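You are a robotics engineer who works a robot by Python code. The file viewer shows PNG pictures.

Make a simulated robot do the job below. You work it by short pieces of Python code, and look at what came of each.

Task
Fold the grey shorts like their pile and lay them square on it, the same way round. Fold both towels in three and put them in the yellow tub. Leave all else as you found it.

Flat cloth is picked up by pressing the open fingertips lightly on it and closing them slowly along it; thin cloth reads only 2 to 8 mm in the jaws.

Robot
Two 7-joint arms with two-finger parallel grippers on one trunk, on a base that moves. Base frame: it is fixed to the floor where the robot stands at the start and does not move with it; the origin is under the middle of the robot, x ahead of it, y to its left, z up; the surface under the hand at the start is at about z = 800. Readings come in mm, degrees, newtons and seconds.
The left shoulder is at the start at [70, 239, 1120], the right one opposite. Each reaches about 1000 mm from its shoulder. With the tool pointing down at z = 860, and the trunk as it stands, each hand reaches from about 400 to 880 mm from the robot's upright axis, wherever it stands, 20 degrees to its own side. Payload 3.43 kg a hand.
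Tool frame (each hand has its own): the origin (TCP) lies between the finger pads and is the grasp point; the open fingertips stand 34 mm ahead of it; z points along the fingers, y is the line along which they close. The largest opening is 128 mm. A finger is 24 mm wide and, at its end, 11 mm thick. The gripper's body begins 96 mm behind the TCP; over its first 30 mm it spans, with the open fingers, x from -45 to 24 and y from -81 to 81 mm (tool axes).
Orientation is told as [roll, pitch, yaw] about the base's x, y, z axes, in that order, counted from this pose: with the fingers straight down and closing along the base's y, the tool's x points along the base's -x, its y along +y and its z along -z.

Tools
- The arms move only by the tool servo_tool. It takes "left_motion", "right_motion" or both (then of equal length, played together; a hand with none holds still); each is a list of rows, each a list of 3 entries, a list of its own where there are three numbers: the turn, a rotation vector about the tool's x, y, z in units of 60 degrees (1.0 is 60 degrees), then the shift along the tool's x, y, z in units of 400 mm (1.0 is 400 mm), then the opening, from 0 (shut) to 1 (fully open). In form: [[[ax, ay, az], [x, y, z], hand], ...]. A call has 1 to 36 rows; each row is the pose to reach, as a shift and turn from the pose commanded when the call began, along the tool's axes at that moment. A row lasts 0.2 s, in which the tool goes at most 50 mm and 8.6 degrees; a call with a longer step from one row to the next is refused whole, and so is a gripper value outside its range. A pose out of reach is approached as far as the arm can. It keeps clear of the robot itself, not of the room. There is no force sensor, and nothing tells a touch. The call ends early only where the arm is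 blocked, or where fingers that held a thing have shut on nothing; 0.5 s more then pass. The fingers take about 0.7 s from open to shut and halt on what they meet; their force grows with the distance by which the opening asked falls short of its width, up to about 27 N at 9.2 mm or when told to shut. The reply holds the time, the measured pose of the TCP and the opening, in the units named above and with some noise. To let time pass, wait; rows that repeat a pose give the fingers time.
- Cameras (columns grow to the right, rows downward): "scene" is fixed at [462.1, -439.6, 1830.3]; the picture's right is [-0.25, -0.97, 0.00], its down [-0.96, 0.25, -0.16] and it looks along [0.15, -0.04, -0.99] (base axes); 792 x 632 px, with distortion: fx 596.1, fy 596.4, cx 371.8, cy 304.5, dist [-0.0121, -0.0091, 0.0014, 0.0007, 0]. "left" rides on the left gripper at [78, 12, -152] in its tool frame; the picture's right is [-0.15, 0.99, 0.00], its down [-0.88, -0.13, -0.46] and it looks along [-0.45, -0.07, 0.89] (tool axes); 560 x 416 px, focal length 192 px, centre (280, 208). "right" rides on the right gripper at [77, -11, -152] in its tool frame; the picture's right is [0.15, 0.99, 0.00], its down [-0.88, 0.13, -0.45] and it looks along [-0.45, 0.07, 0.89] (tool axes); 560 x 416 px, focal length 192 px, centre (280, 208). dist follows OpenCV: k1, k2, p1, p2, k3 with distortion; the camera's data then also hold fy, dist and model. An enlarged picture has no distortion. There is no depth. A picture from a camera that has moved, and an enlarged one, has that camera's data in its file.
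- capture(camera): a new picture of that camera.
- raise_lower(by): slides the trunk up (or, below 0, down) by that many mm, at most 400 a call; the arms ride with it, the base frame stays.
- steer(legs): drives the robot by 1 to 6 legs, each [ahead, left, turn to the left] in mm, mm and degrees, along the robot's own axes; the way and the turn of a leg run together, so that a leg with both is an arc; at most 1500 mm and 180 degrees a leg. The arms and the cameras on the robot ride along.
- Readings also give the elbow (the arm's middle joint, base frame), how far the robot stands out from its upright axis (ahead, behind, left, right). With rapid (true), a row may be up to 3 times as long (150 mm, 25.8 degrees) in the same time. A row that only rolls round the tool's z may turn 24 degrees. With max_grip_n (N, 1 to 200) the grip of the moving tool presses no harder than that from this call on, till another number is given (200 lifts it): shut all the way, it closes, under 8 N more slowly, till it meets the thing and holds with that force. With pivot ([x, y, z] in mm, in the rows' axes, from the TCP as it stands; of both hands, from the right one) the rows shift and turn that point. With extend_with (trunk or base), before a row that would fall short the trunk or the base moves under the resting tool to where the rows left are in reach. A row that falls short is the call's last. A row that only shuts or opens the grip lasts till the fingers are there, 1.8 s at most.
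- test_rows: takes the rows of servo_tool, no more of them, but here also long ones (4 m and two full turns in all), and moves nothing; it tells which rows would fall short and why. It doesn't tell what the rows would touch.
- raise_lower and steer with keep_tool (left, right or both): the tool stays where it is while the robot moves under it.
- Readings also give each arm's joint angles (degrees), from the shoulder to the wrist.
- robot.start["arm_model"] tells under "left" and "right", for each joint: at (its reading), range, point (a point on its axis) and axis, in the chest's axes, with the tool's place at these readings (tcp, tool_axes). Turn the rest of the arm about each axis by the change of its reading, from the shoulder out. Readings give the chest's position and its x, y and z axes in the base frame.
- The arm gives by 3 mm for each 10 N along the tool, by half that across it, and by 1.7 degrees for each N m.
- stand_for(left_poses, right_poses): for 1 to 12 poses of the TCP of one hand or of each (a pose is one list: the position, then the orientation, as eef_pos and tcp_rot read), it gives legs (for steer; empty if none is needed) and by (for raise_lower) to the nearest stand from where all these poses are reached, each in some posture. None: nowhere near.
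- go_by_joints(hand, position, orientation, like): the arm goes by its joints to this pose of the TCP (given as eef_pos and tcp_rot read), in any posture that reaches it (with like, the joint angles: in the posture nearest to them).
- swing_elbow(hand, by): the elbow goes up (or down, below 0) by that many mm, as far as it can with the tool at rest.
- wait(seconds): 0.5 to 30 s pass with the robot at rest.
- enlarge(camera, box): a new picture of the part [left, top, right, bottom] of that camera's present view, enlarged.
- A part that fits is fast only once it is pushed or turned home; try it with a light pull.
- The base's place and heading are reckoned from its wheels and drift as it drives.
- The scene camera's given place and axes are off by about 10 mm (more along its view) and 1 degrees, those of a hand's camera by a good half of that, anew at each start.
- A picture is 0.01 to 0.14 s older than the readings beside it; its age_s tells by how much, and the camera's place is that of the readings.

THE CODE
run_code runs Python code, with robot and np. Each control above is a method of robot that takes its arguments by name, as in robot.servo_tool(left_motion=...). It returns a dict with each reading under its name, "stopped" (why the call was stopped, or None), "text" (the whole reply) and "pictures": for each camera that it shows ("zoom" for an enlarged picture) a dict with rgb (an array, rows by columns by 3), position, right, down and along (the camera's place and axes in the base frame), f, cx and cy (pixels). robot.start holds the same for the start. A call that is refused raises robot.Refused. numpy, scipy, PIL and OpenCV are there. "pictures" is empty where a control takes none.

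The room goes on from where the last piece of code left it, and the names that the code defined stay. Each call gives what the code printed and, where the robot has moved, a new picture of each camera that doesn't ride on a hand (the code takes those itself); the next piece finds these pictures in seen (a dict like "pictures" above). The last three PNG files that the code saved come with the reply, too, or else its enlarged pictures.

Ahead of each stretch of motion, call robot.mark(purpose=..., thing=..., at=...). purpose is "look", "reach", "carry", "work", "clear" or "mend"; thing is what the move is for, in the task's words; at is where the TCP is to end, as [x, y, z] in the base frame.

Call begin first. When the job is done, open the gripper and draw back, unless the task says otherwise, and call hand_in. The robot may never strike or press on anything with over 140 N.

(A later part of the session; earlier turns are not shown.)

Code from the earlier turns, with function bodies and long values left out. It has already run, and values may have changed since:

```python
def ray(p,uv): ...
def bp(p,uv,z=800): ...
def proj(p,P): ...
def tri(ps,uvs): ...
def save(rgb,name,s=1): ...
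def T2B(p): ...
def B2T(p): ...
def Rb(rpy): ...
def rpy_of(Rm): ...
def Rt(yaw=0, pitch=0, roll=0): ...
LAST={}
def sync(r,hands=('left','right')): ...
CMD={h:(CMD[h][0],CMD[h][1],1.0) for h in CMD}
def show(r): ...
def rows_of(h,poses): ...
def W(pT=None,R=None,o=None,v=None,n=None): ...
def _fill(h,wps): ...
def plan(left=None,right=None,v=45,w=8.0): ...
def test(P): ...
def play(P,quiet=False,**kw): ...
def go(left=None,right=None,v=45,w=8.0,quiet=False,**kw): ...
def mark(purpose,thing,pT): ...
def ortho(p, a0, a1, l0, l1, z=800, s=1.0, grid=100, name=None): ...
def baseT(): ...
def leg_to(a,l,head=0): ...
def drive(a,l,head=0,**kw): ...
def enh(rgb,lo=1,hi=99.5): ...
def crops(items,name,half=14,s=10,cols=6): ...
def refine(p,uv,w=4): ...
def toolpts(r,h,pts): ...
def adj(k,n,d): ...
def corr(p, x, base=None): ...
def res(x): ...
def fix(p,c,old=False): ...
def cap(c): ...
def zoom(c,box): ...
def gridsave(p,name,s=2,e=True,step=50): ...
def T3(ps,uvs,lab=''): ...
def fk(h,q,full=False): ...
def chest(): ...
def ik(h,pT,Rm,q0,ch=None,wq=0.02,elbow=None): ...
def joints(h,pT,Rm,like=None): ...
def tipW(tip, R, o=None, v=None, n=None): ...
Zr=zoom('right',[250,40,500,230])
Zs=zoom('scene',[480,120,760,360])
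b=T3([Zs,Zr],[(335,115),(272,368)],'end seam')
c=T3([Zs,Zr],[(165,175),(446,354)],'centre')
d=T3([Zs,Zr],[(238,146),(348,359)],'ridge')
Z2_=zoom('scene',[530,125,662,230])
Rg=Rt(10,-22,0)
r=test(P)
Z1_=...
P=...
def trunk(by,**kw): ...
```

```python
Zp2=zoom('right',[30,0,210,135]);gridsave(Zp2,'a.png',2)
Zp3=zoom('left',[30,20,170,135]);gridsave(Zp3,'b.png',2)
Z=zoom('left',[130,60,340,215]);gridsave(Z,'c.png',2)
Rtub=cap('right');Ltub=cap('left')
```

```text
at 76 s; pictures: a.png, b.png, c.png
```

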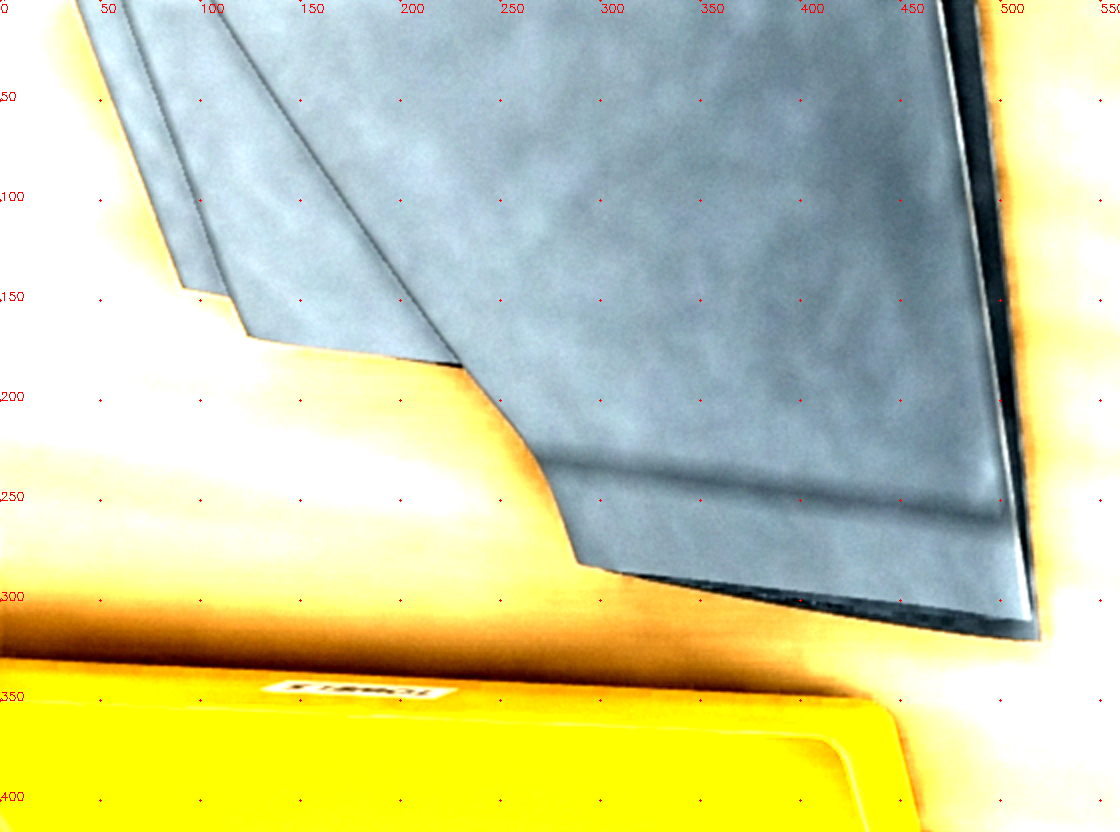

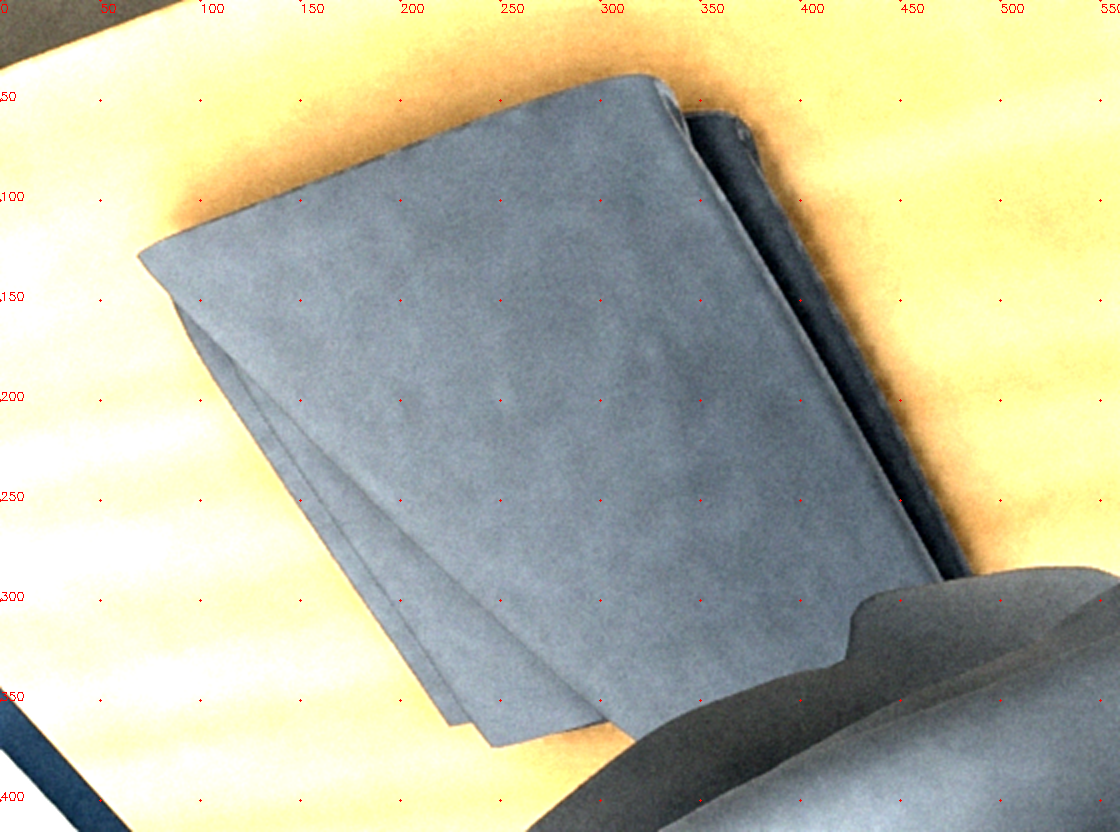

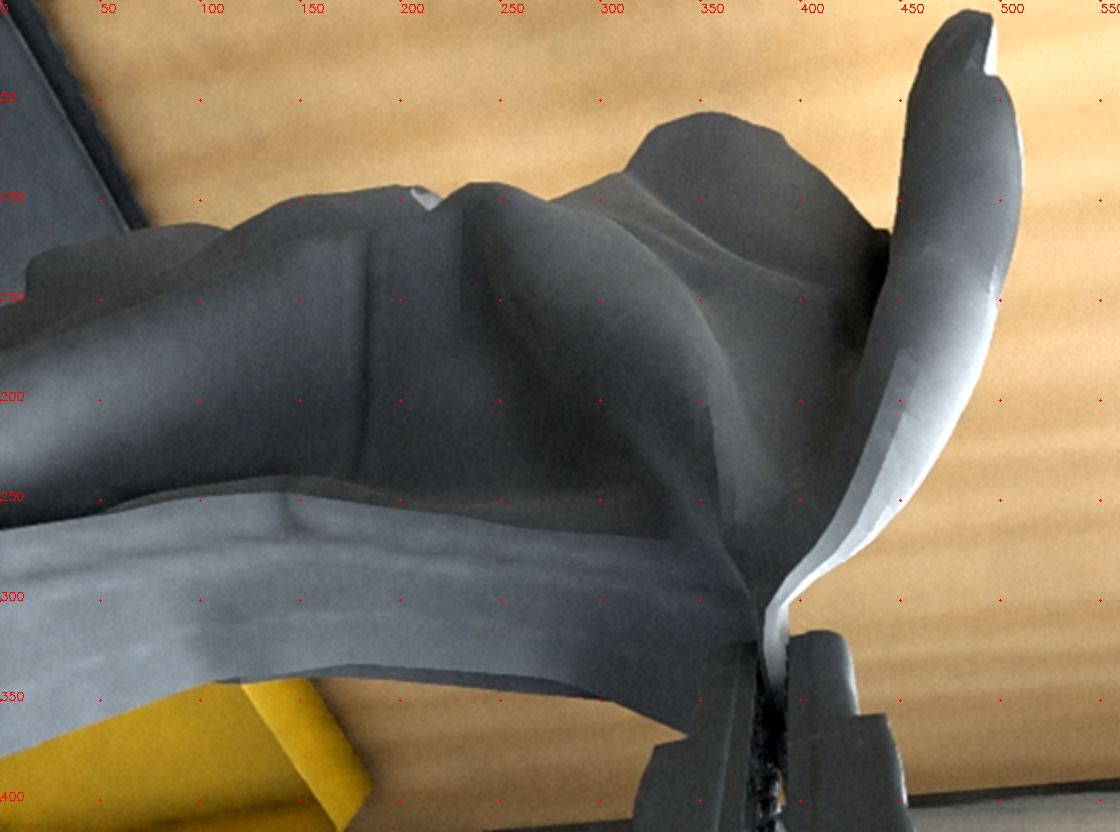

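```python
lc=-697
def pair(a,z,half,yaw,pitch,roll=0,o=None,v=None,lc=lc):
    return tipW([a,lc+half,z],Rt(-yaw,pitch,-roll),o,v),tipW([a,lc-half,z],Rt(yaw,pitch,roll),o,v)
def pairs(lst): 
    pr=[pair(*x) for x in lst]; return dict(left=[p[0] for p in pr],right=[p[1] for p in pr])
first=[(600,1320,140,18,-12,4),(470,1310,146,35,-12,0)]
lay=[(520,1245,146,35,-14),(610,1130,146,35,-18),(730,1000,146,33,-24),(850,890,146,30,-30),(955,822,146,28,-35)]
test(plan(**pairs(first),v=30))
test(plan(**pairs(first+lay),v=45))
```

```text
10 rows: every row is in reach
23 rows: every row is in reach
at 80 s; pictures: scene
```

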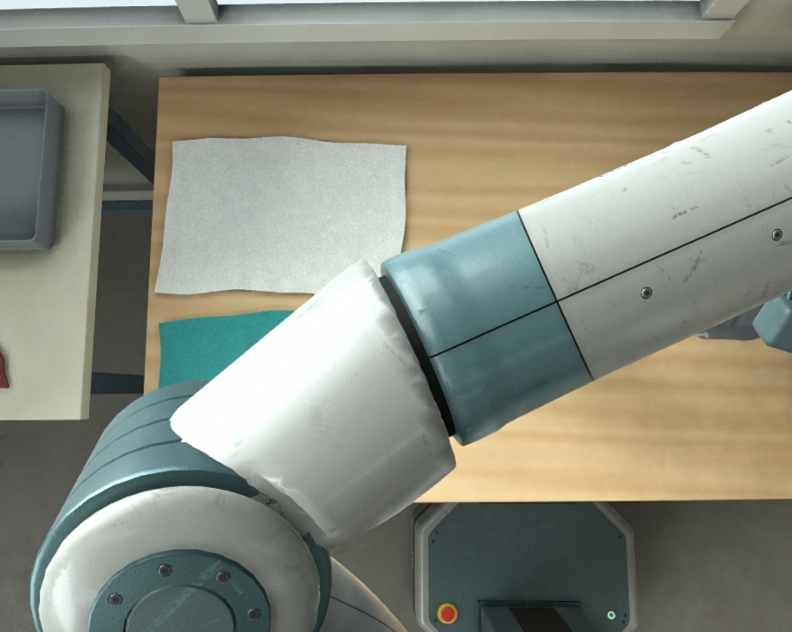

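```python
mark('work','the grey shorts',[465,-548,1343])
play(plan(**pairs(first),v=30))
save(enh(cap('left')['rgb']),'a.png',2);save(enh(cap('right')['rgb']),'b.png',2)
```

```text
t=82.5 stopped=None
 left: T[ 463.6 -547.4 1343.5] rotT[ -0.5 -12.6 -35.2] open 4.3 elbowT[ 432.  -178.5 1598. ] q[131.1, 43.8, -91.7, 143.9, 118.0, -76.3, 63.4]
 right: T[ 463.7 -845.9 1345. ] rotT[  0.4 -12.2  34.9] open 5.5 elbowT[  434.9 -1213.4  1591. ] q[130.6, 45.5, -90.5, 144.2, 118.9, -78.2, 63.6]
 base T[ 116.5 -696. ] head 0.2 chest z 1380.2 trunk [-861.0, 79.0]
at 83 s; pictures: scene, a.png, b.png
```

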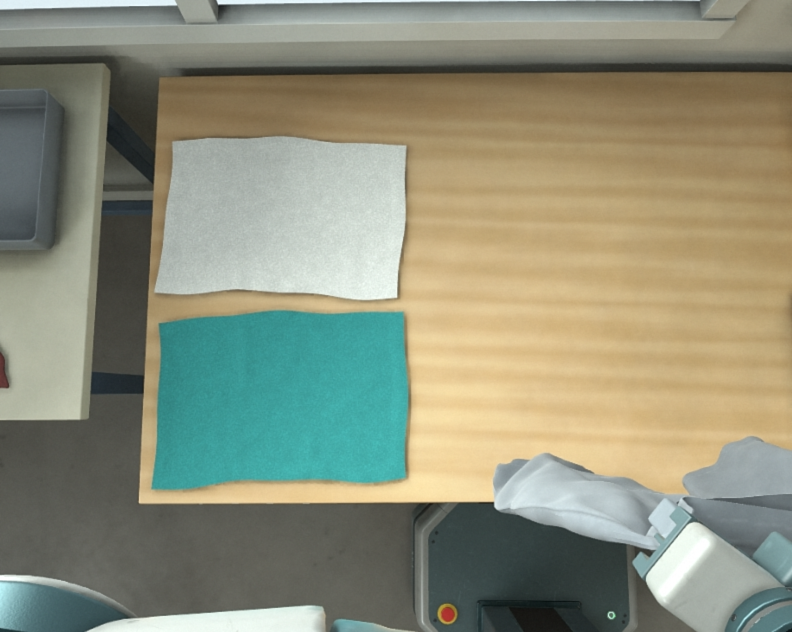

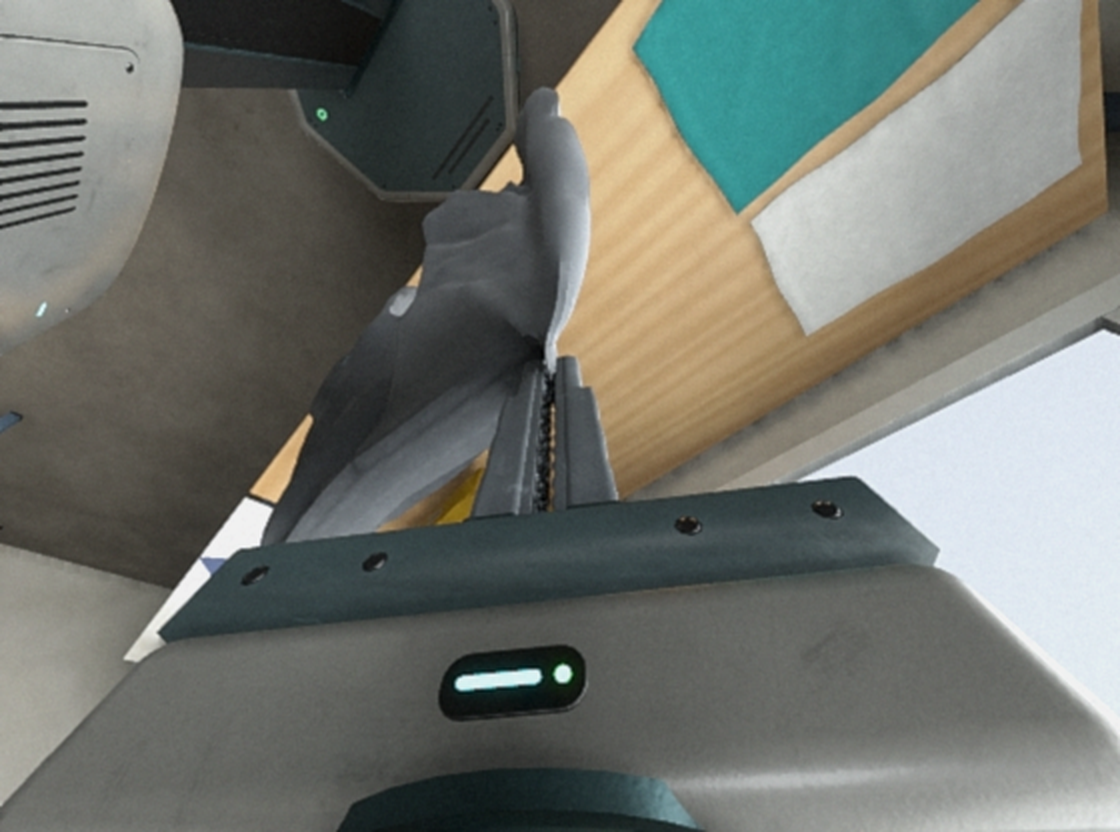

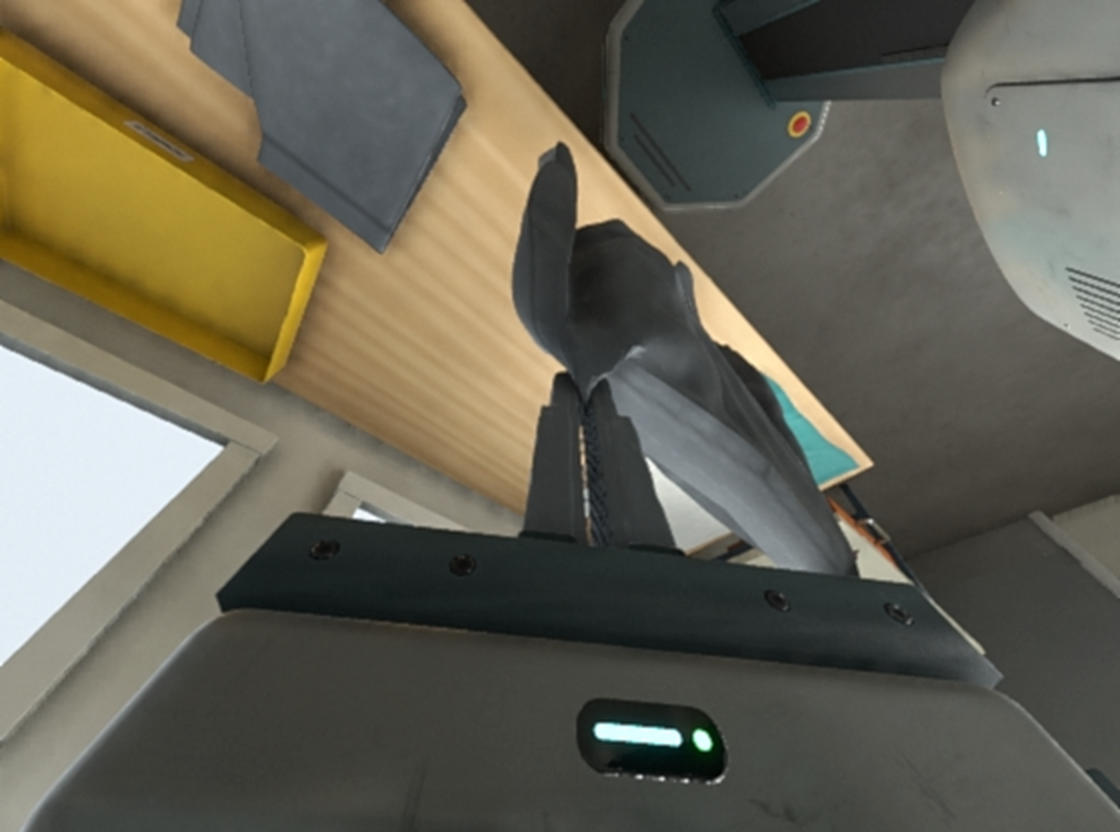

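```python
Z=zoom('scene',[480,400,792,620]);gridsave(Z,'a.png',1.8)
Z=zoom('left',[120,35,340,290]);gridsave(Z,'b.png',2)
Z=zoom('right',[240,60,440,290]);gridsave(Z,'c.png',2)
```

```text
at 89 s; pictures: a.png, b.png, c.png
```

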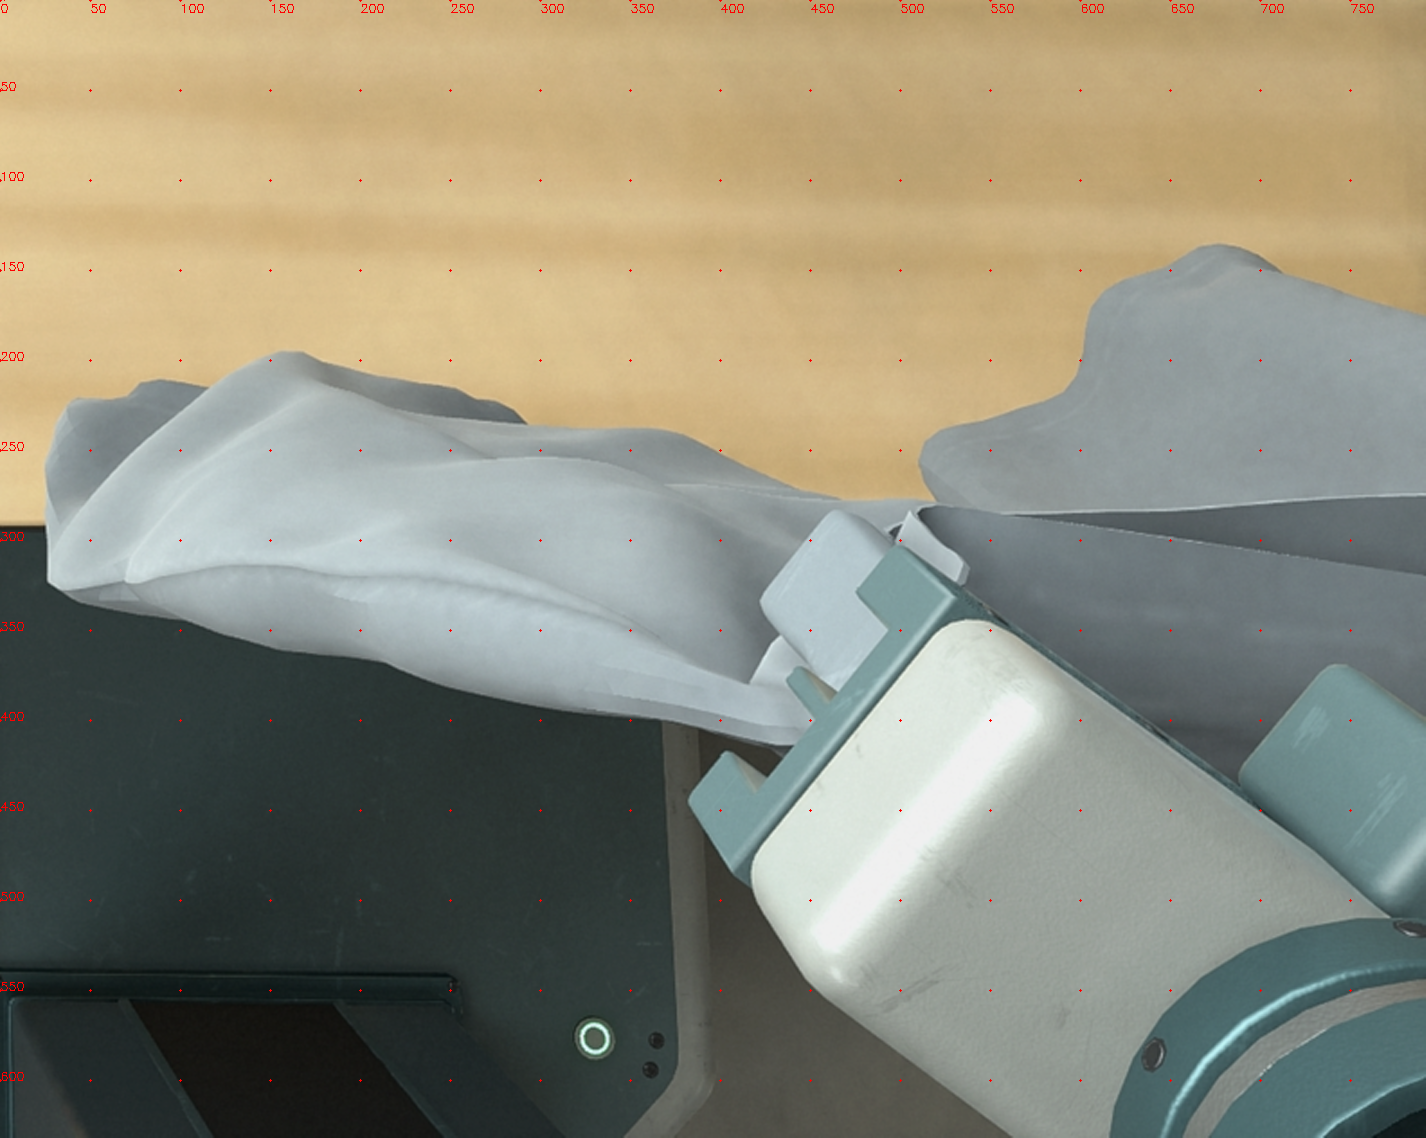

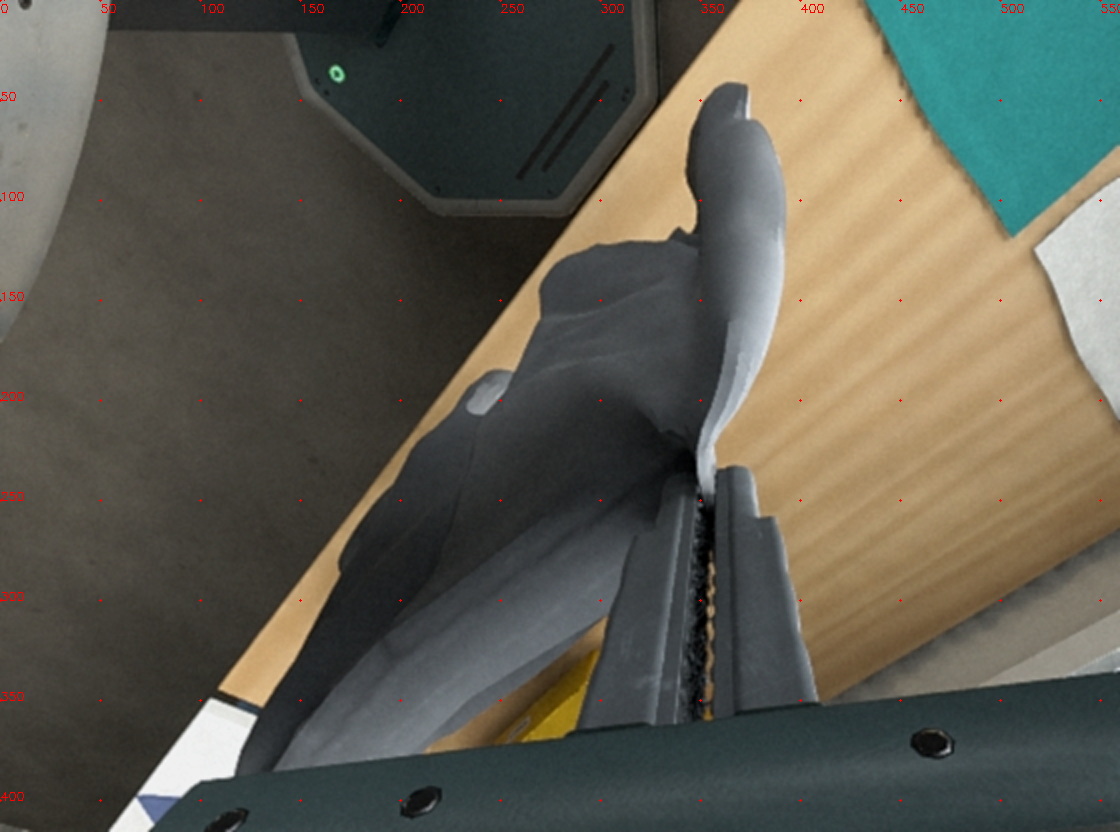

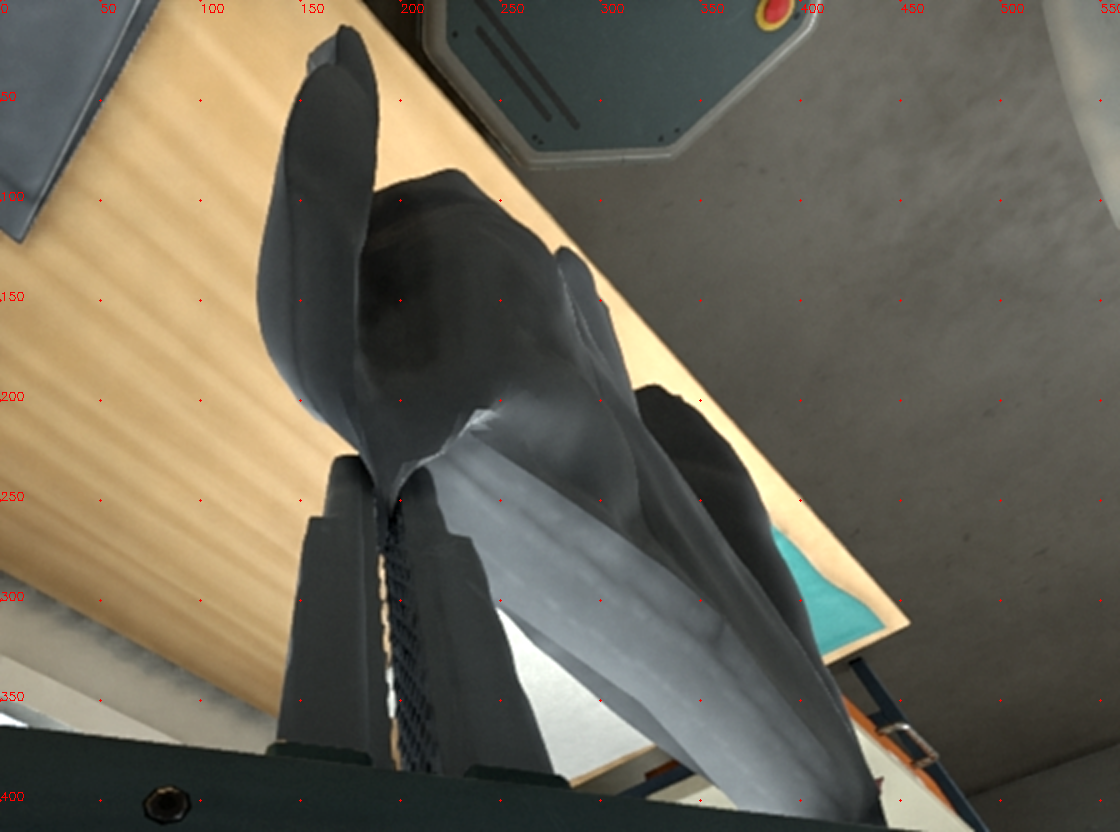

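```python
mark('work','the grey shorts',[938,-542,850])
play(plan(**pairs(lay),v=42))
save(enh(cap('left')['rgb']),'a.png',2);save(enh(cap('right')['rgb']),'b.png',2)
```

```text
t=93.0 stopped=None
 left: T[ 941.4 -543.6  852.3] rotT[ -0.2 -35.3 -28.2] open 3.9 elbowT[ 570.2 -337.4 1234. ] q[71.1, 19.4, -112.4, 53.4, 79.0, -21.8, 18.9]
 right: T[ 937.4 -852.2  850.9] rotT[  0.4 -34.9  27.8] open 5.1 elbowT[  569.8 -1061.7  1234. ] q[70.7, 22.0, -111.2, 55.7, 76.4, -22.3, 20.8]
 base T[ 116.5 -696. ] head 0.2 chest z 1379.4 trunk [-861.0, 79.0]
at 93 s; pictures: scene, a.png, b.png
```

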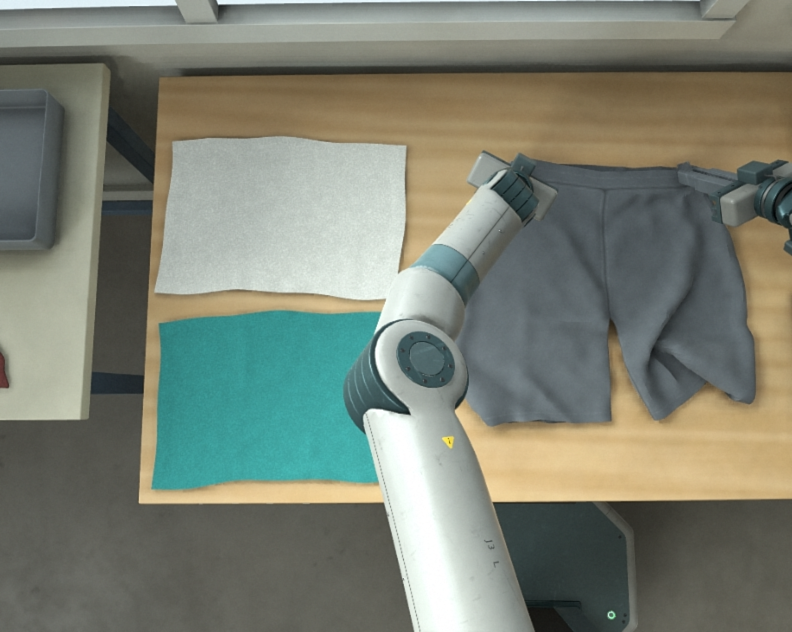

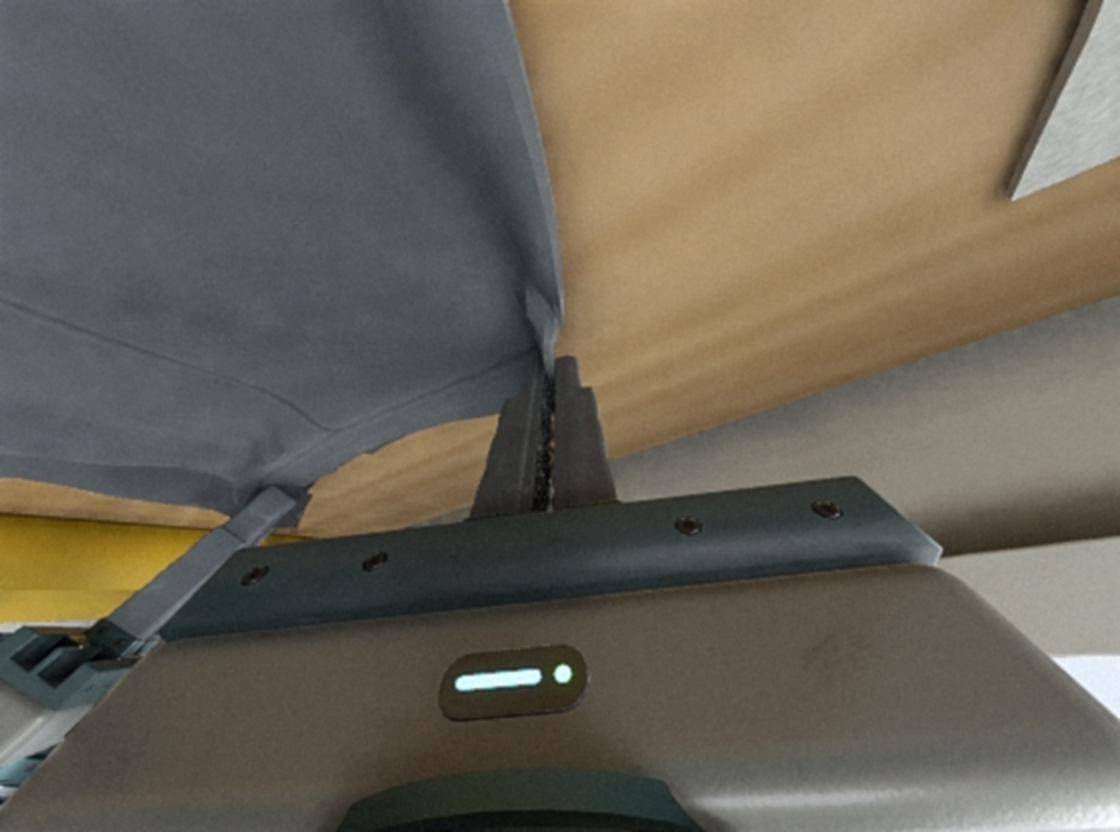

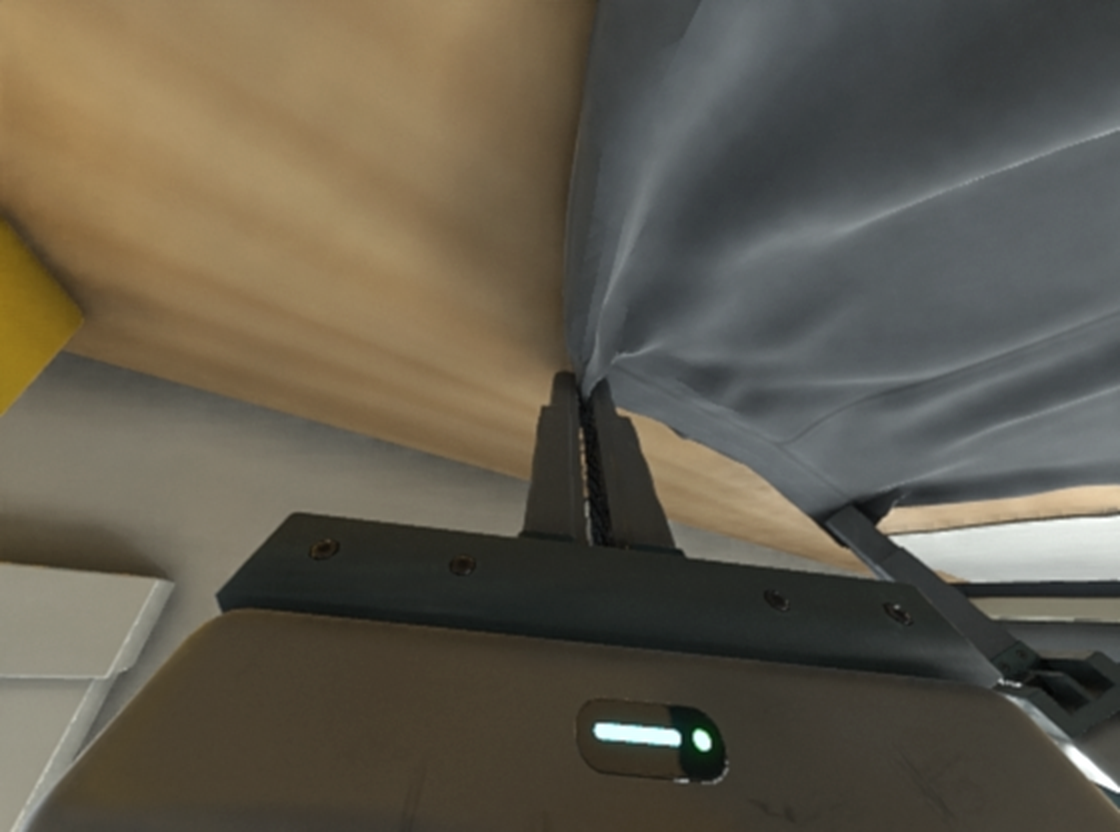

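```python
Z=zoom('scene',[440,150,792,440]);gridsave(Z,'a.png',1.8)
Z=zoom('scene',[600,270,790,440]);gridsave(Z,'b.png',1.5)
```

```text
at 93 s; pictures: a.png, b.png
```

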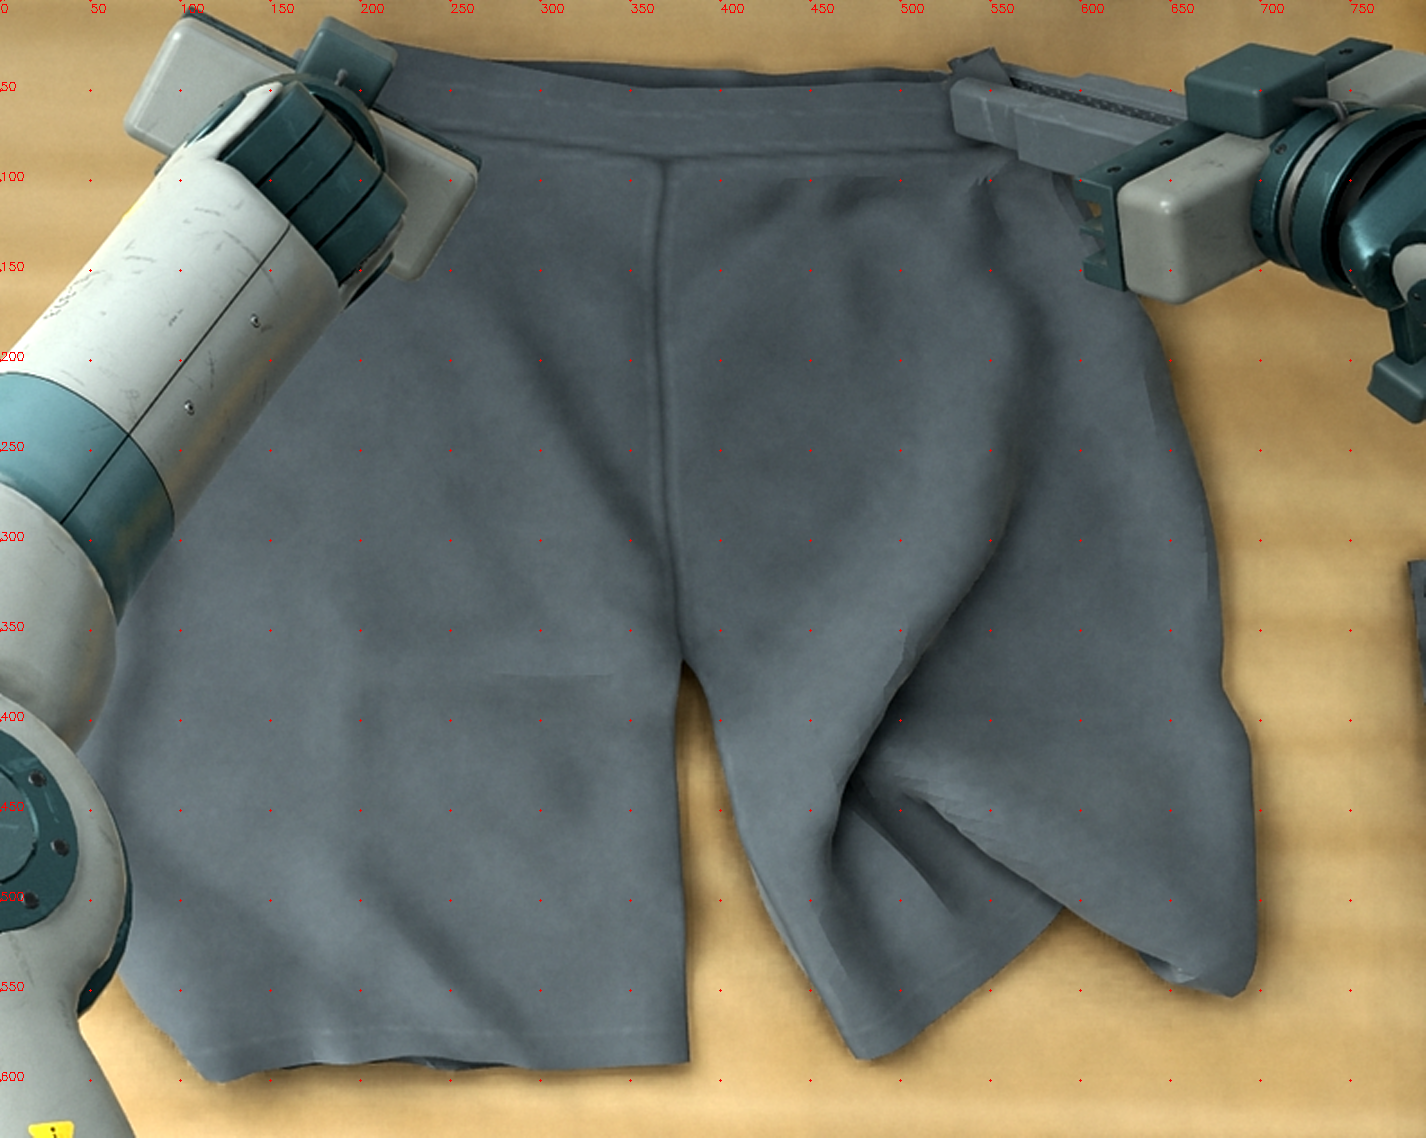

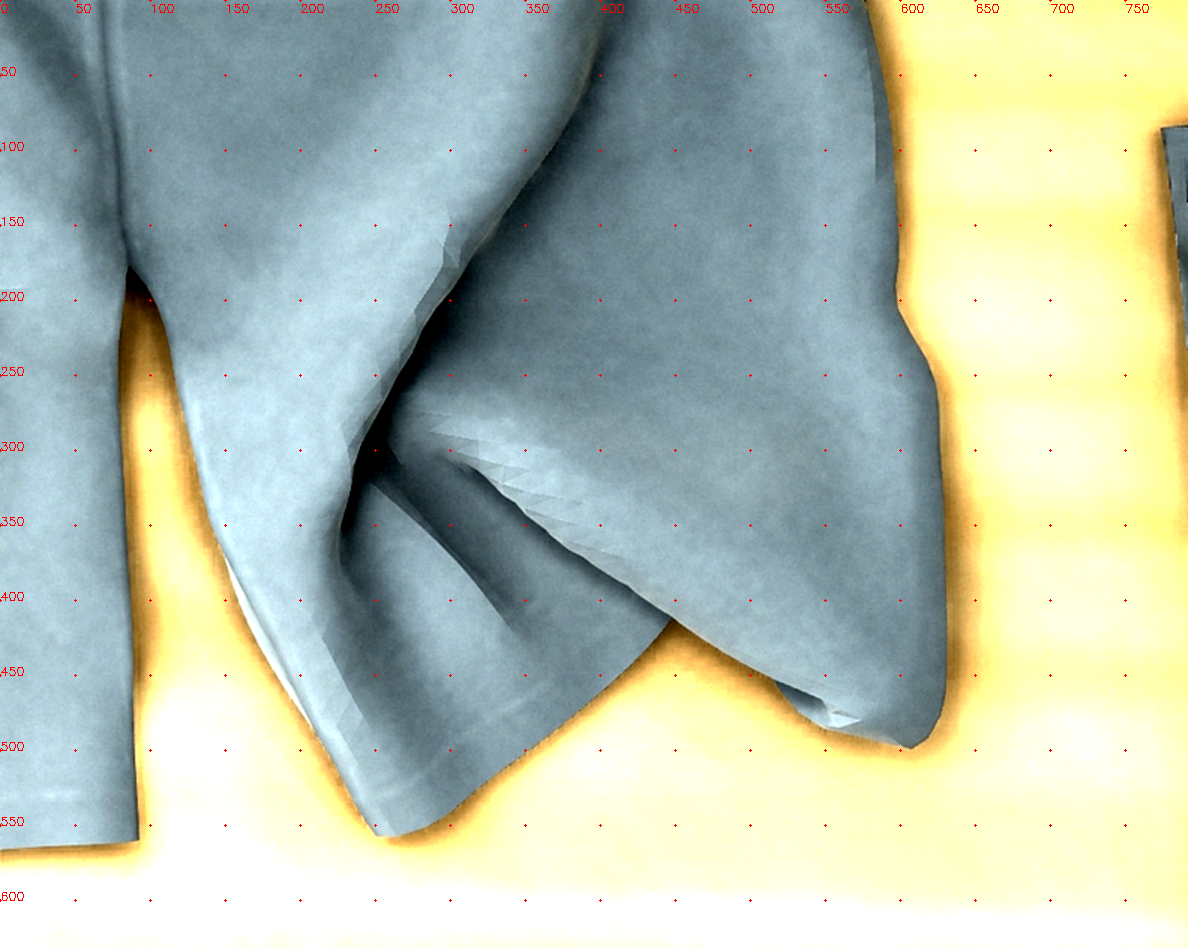

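```python
mark('mend','the grey shorts',[335,-548,1343])
up=[(880,900,144,30,-30),(750,1050,144,33,-24),(600,1220,144,35,-16),(475,1305,144,35,-12)]
play(plan(**pairs(up),v=48),quiet=True)
drive(-18,-696,0)
def tip(h): return B2T(CMD[h][0]+34*CMD[h][1][:,2])
print(tip('left'),tip('right'))
save(enh(cap('left')['rgb']),'a.png',2);save(enh(cap('right')['rgb']),'b.png',2)
```

```text
t=99.3 stopped=None
 left: T[ 337.9 -550.4 1337.4] rotT[ -0.1 -12.4 -35. ] open 3.9 elbowT[ 293.3 -184.7 1612. ] q[134.2, 42.9, -96.9, 143.8, 117.1, -73.3, 62.6]
 right: T[ 336.4 -846.  1339.3] rotT[  0.4 -11.9  34.5] open 5.1 elbowT[  295.2 -1211.6  1598. ] q[132.2, 45.0, -94.2, 143.9, 118.0, -76.1, 62.7]
 base T[ -20.4 -690.7] head -0.1 chest z 1380.1 trunk [-861.0, 79.0]
[ 343.9 -554.7 1304.2] [ 342.1 -841.9 1306. ]
at 100 s; pictures: scene, a.png, b.png
```

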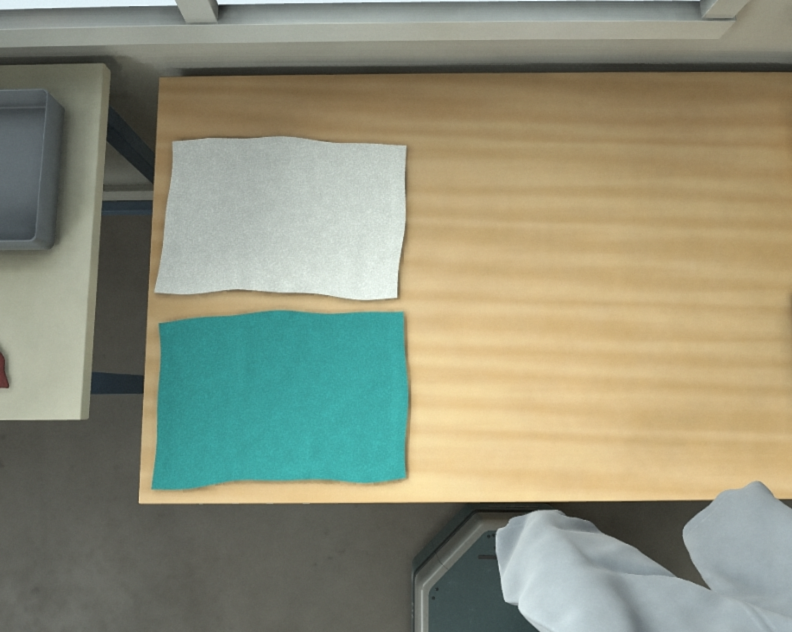

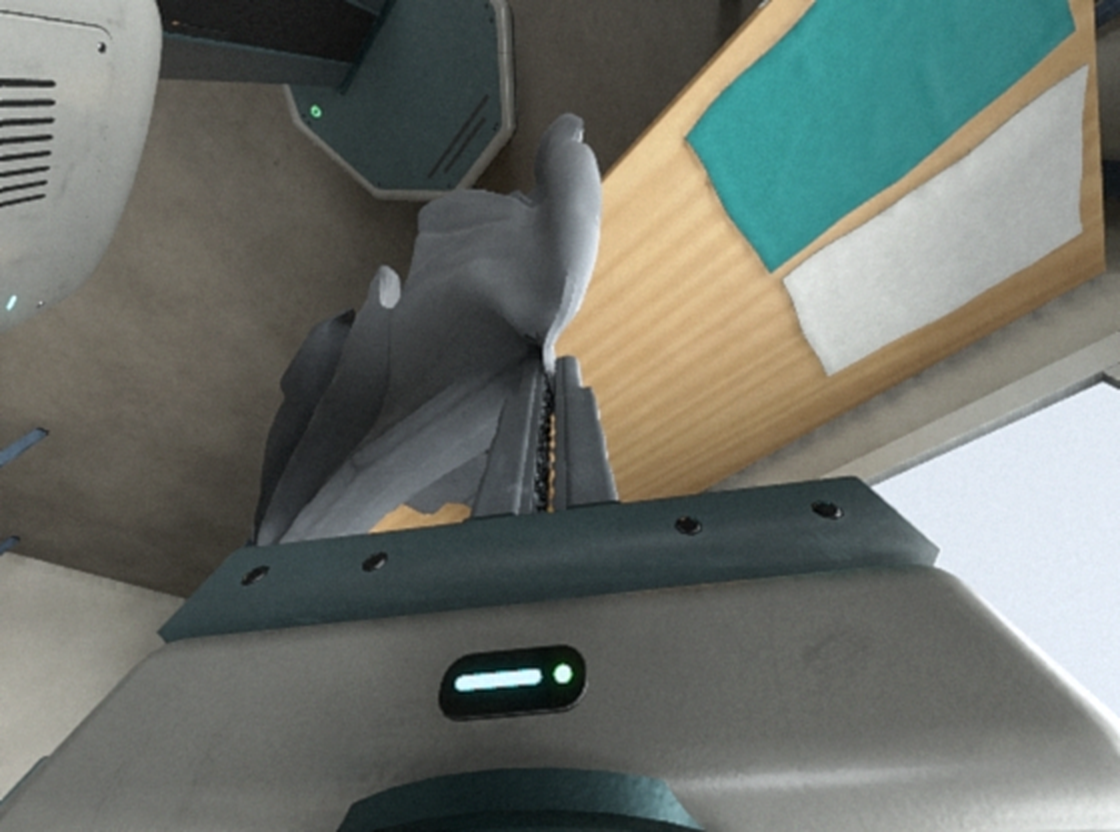

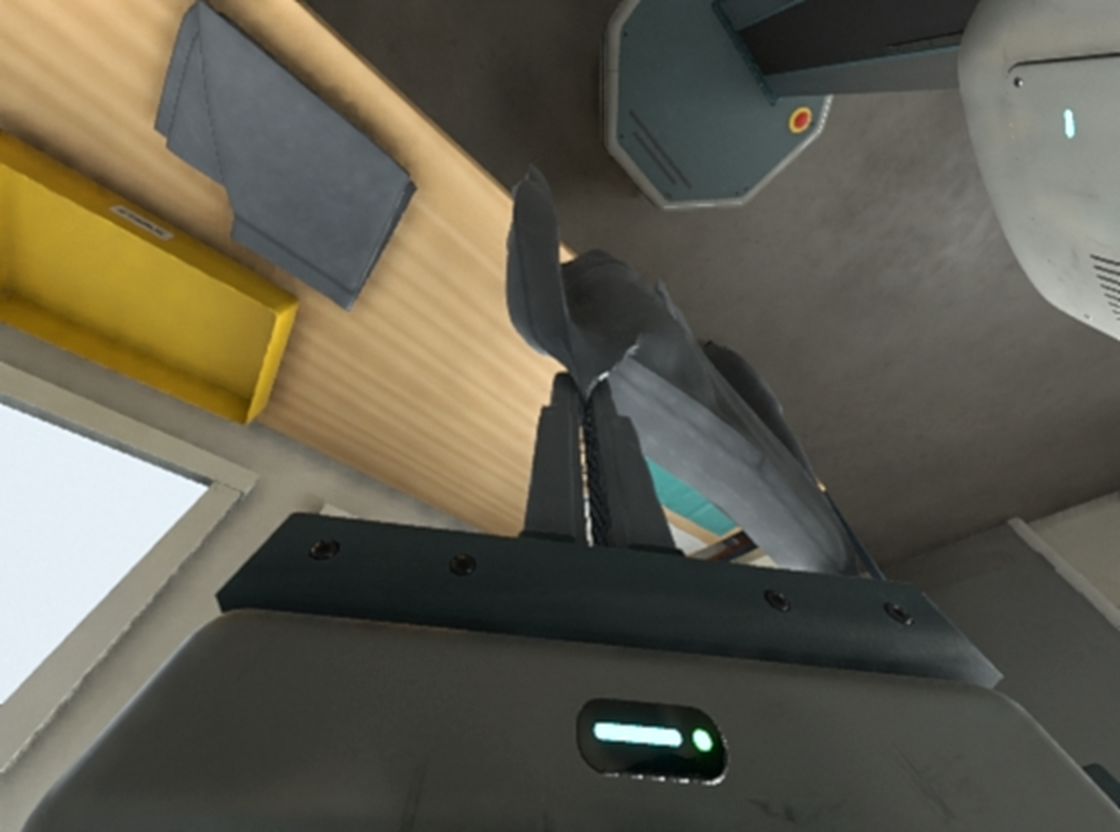

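```python
Z=zoom('scene',[480,430,792,632]);gridsave(Z,'a.png',1.8)
S=cap('scene')
print(B2T(bp(S,[(755,483),(555,511)],840)),B2T(bp(S,[(755,500),(555,501)],799)))
```

```text
[[ 434.4 -916.7  840. ]
 [ 387.1 -595.7  840. ]] [[ 401.6 -940.2  799. ]
 [ 395.5 -608.1  799. ]]
at 105 s; pictures: a.png
```

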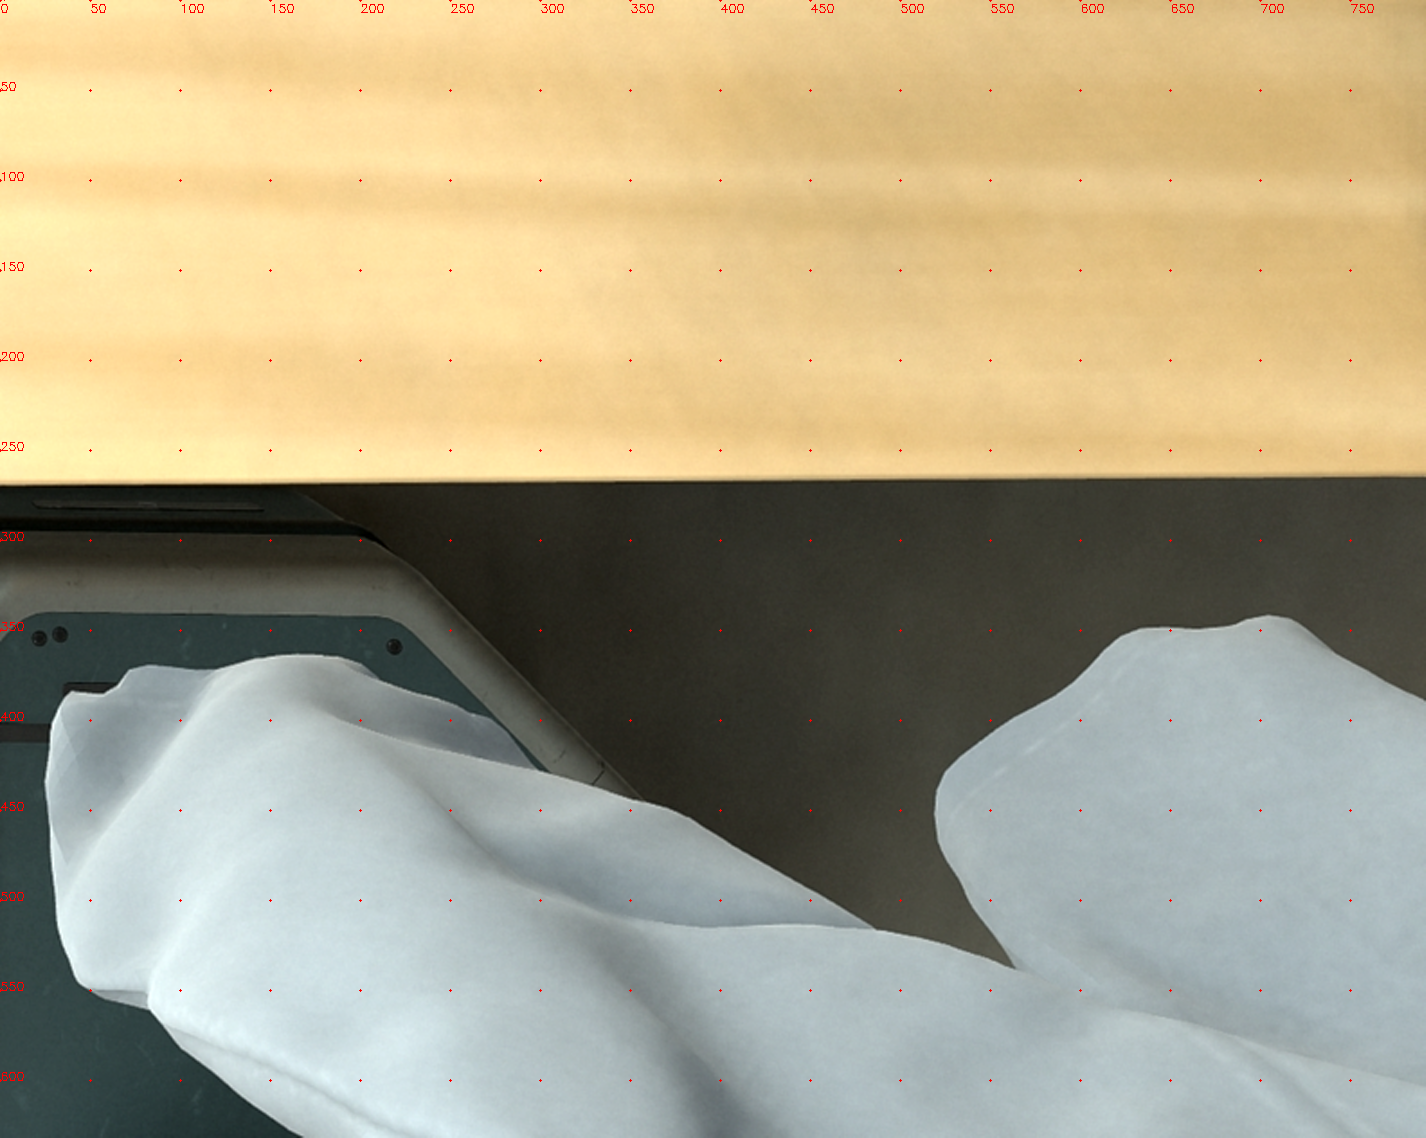

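```python
import time
for i in range(4):
    S=cap('scene'); g=S['rgb'][440:560,700:790].astype(int); m=(g[...,2]>120)&(g[...,2]>g[...,0])
    print(440+np.argmax(m.sum(1)>3)); time.sleep(0.25)
mark('mend','the grey shorts',[935,-545,850])
trunk(-260)
drive(116,-696,0)
print(tip('left'),tip('right'))
lay2=[(520,920,144,33,-15),(620,860,144,30,-20),(800,835,144,28,-28),(945,818,144,25,-33)]
P=plan(**pairs(lay2),v=32);r=test(P)
if 'every row' in r['text']: play(P)
Z=zoom('scene',[440,150,792,440]);gridsave(Z,'a.png',1.8)
```

```text
531
528
531
536
t=113.5 stopped=None
 left: T[ 336.6 -550.9 1078.7] rotT[ -0.4 -12.7 -34.9] open 3.9 elbowT[ 293.  -183.7 1351. ] q[134.1, 43.1, -96.9, 143.6, 117.1, -73.2, 62.4]
 right: T[ 335.  -845.7 1079.9] rotT[  0.6 -12.1  34.2] open 5.1 elbowT[  295.5 -1212.6  1337. ] q[132.2, 45.2, -94.3, 143.8, 117.9, -76.0, 62.8]
 base T[ -20.4 -690.7] head -0.1 chest z 1120.2 trunk [-601.0, 339.0]
t=115.4 stopped=None
 left: T[ 473.3 -556.4 1077.6] rotT[ -0.4 -12.6 -34.8] open 3.9 elbowT[ 428.6 -189.7 1351. ] q[134.0, 43.0, -97.0, 143.6, 117.0, -73.1, 62.5]
 right: T[ 472.  -850.9 1079.1] rotT[  0.7 -12.   34.2] open 5.1 elbowT[  432.  -1218.2  1337. ] q[132.1, 45.1, -94.4, 143.8, 117.8, -75.9, 62.8]
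 base T[ 116.2 -696.8] head 0.2 chest z 1120.4 trunk [-601.0, 339.0]
[ 479.2 -560.8 1044.4] [ 477.6 -846.6 1045.8]
20 rows: left hand would fall short: row 1, 2, 3, 4, 5, 6, 7 (row 1: joint 4 at its end (1 is at the shoulder); short by 15.0 mm and 1.0 degrees; another posture of the arm reaches the last pose; with extend_with the robot looks for a place from which the rows are in reach)
right hand would fall short: row 1, 2, 3, 4, 5, 6, 7 (row 1: joint 4 at its end (1 is at the shoulder); short by 18.0 mm and 1.0 degrees; another posture of the arm reaches the last pose; with extend_with the robot looks for a place from which the rows are in reach)
at 116 s; pictures: scene, a.png
```

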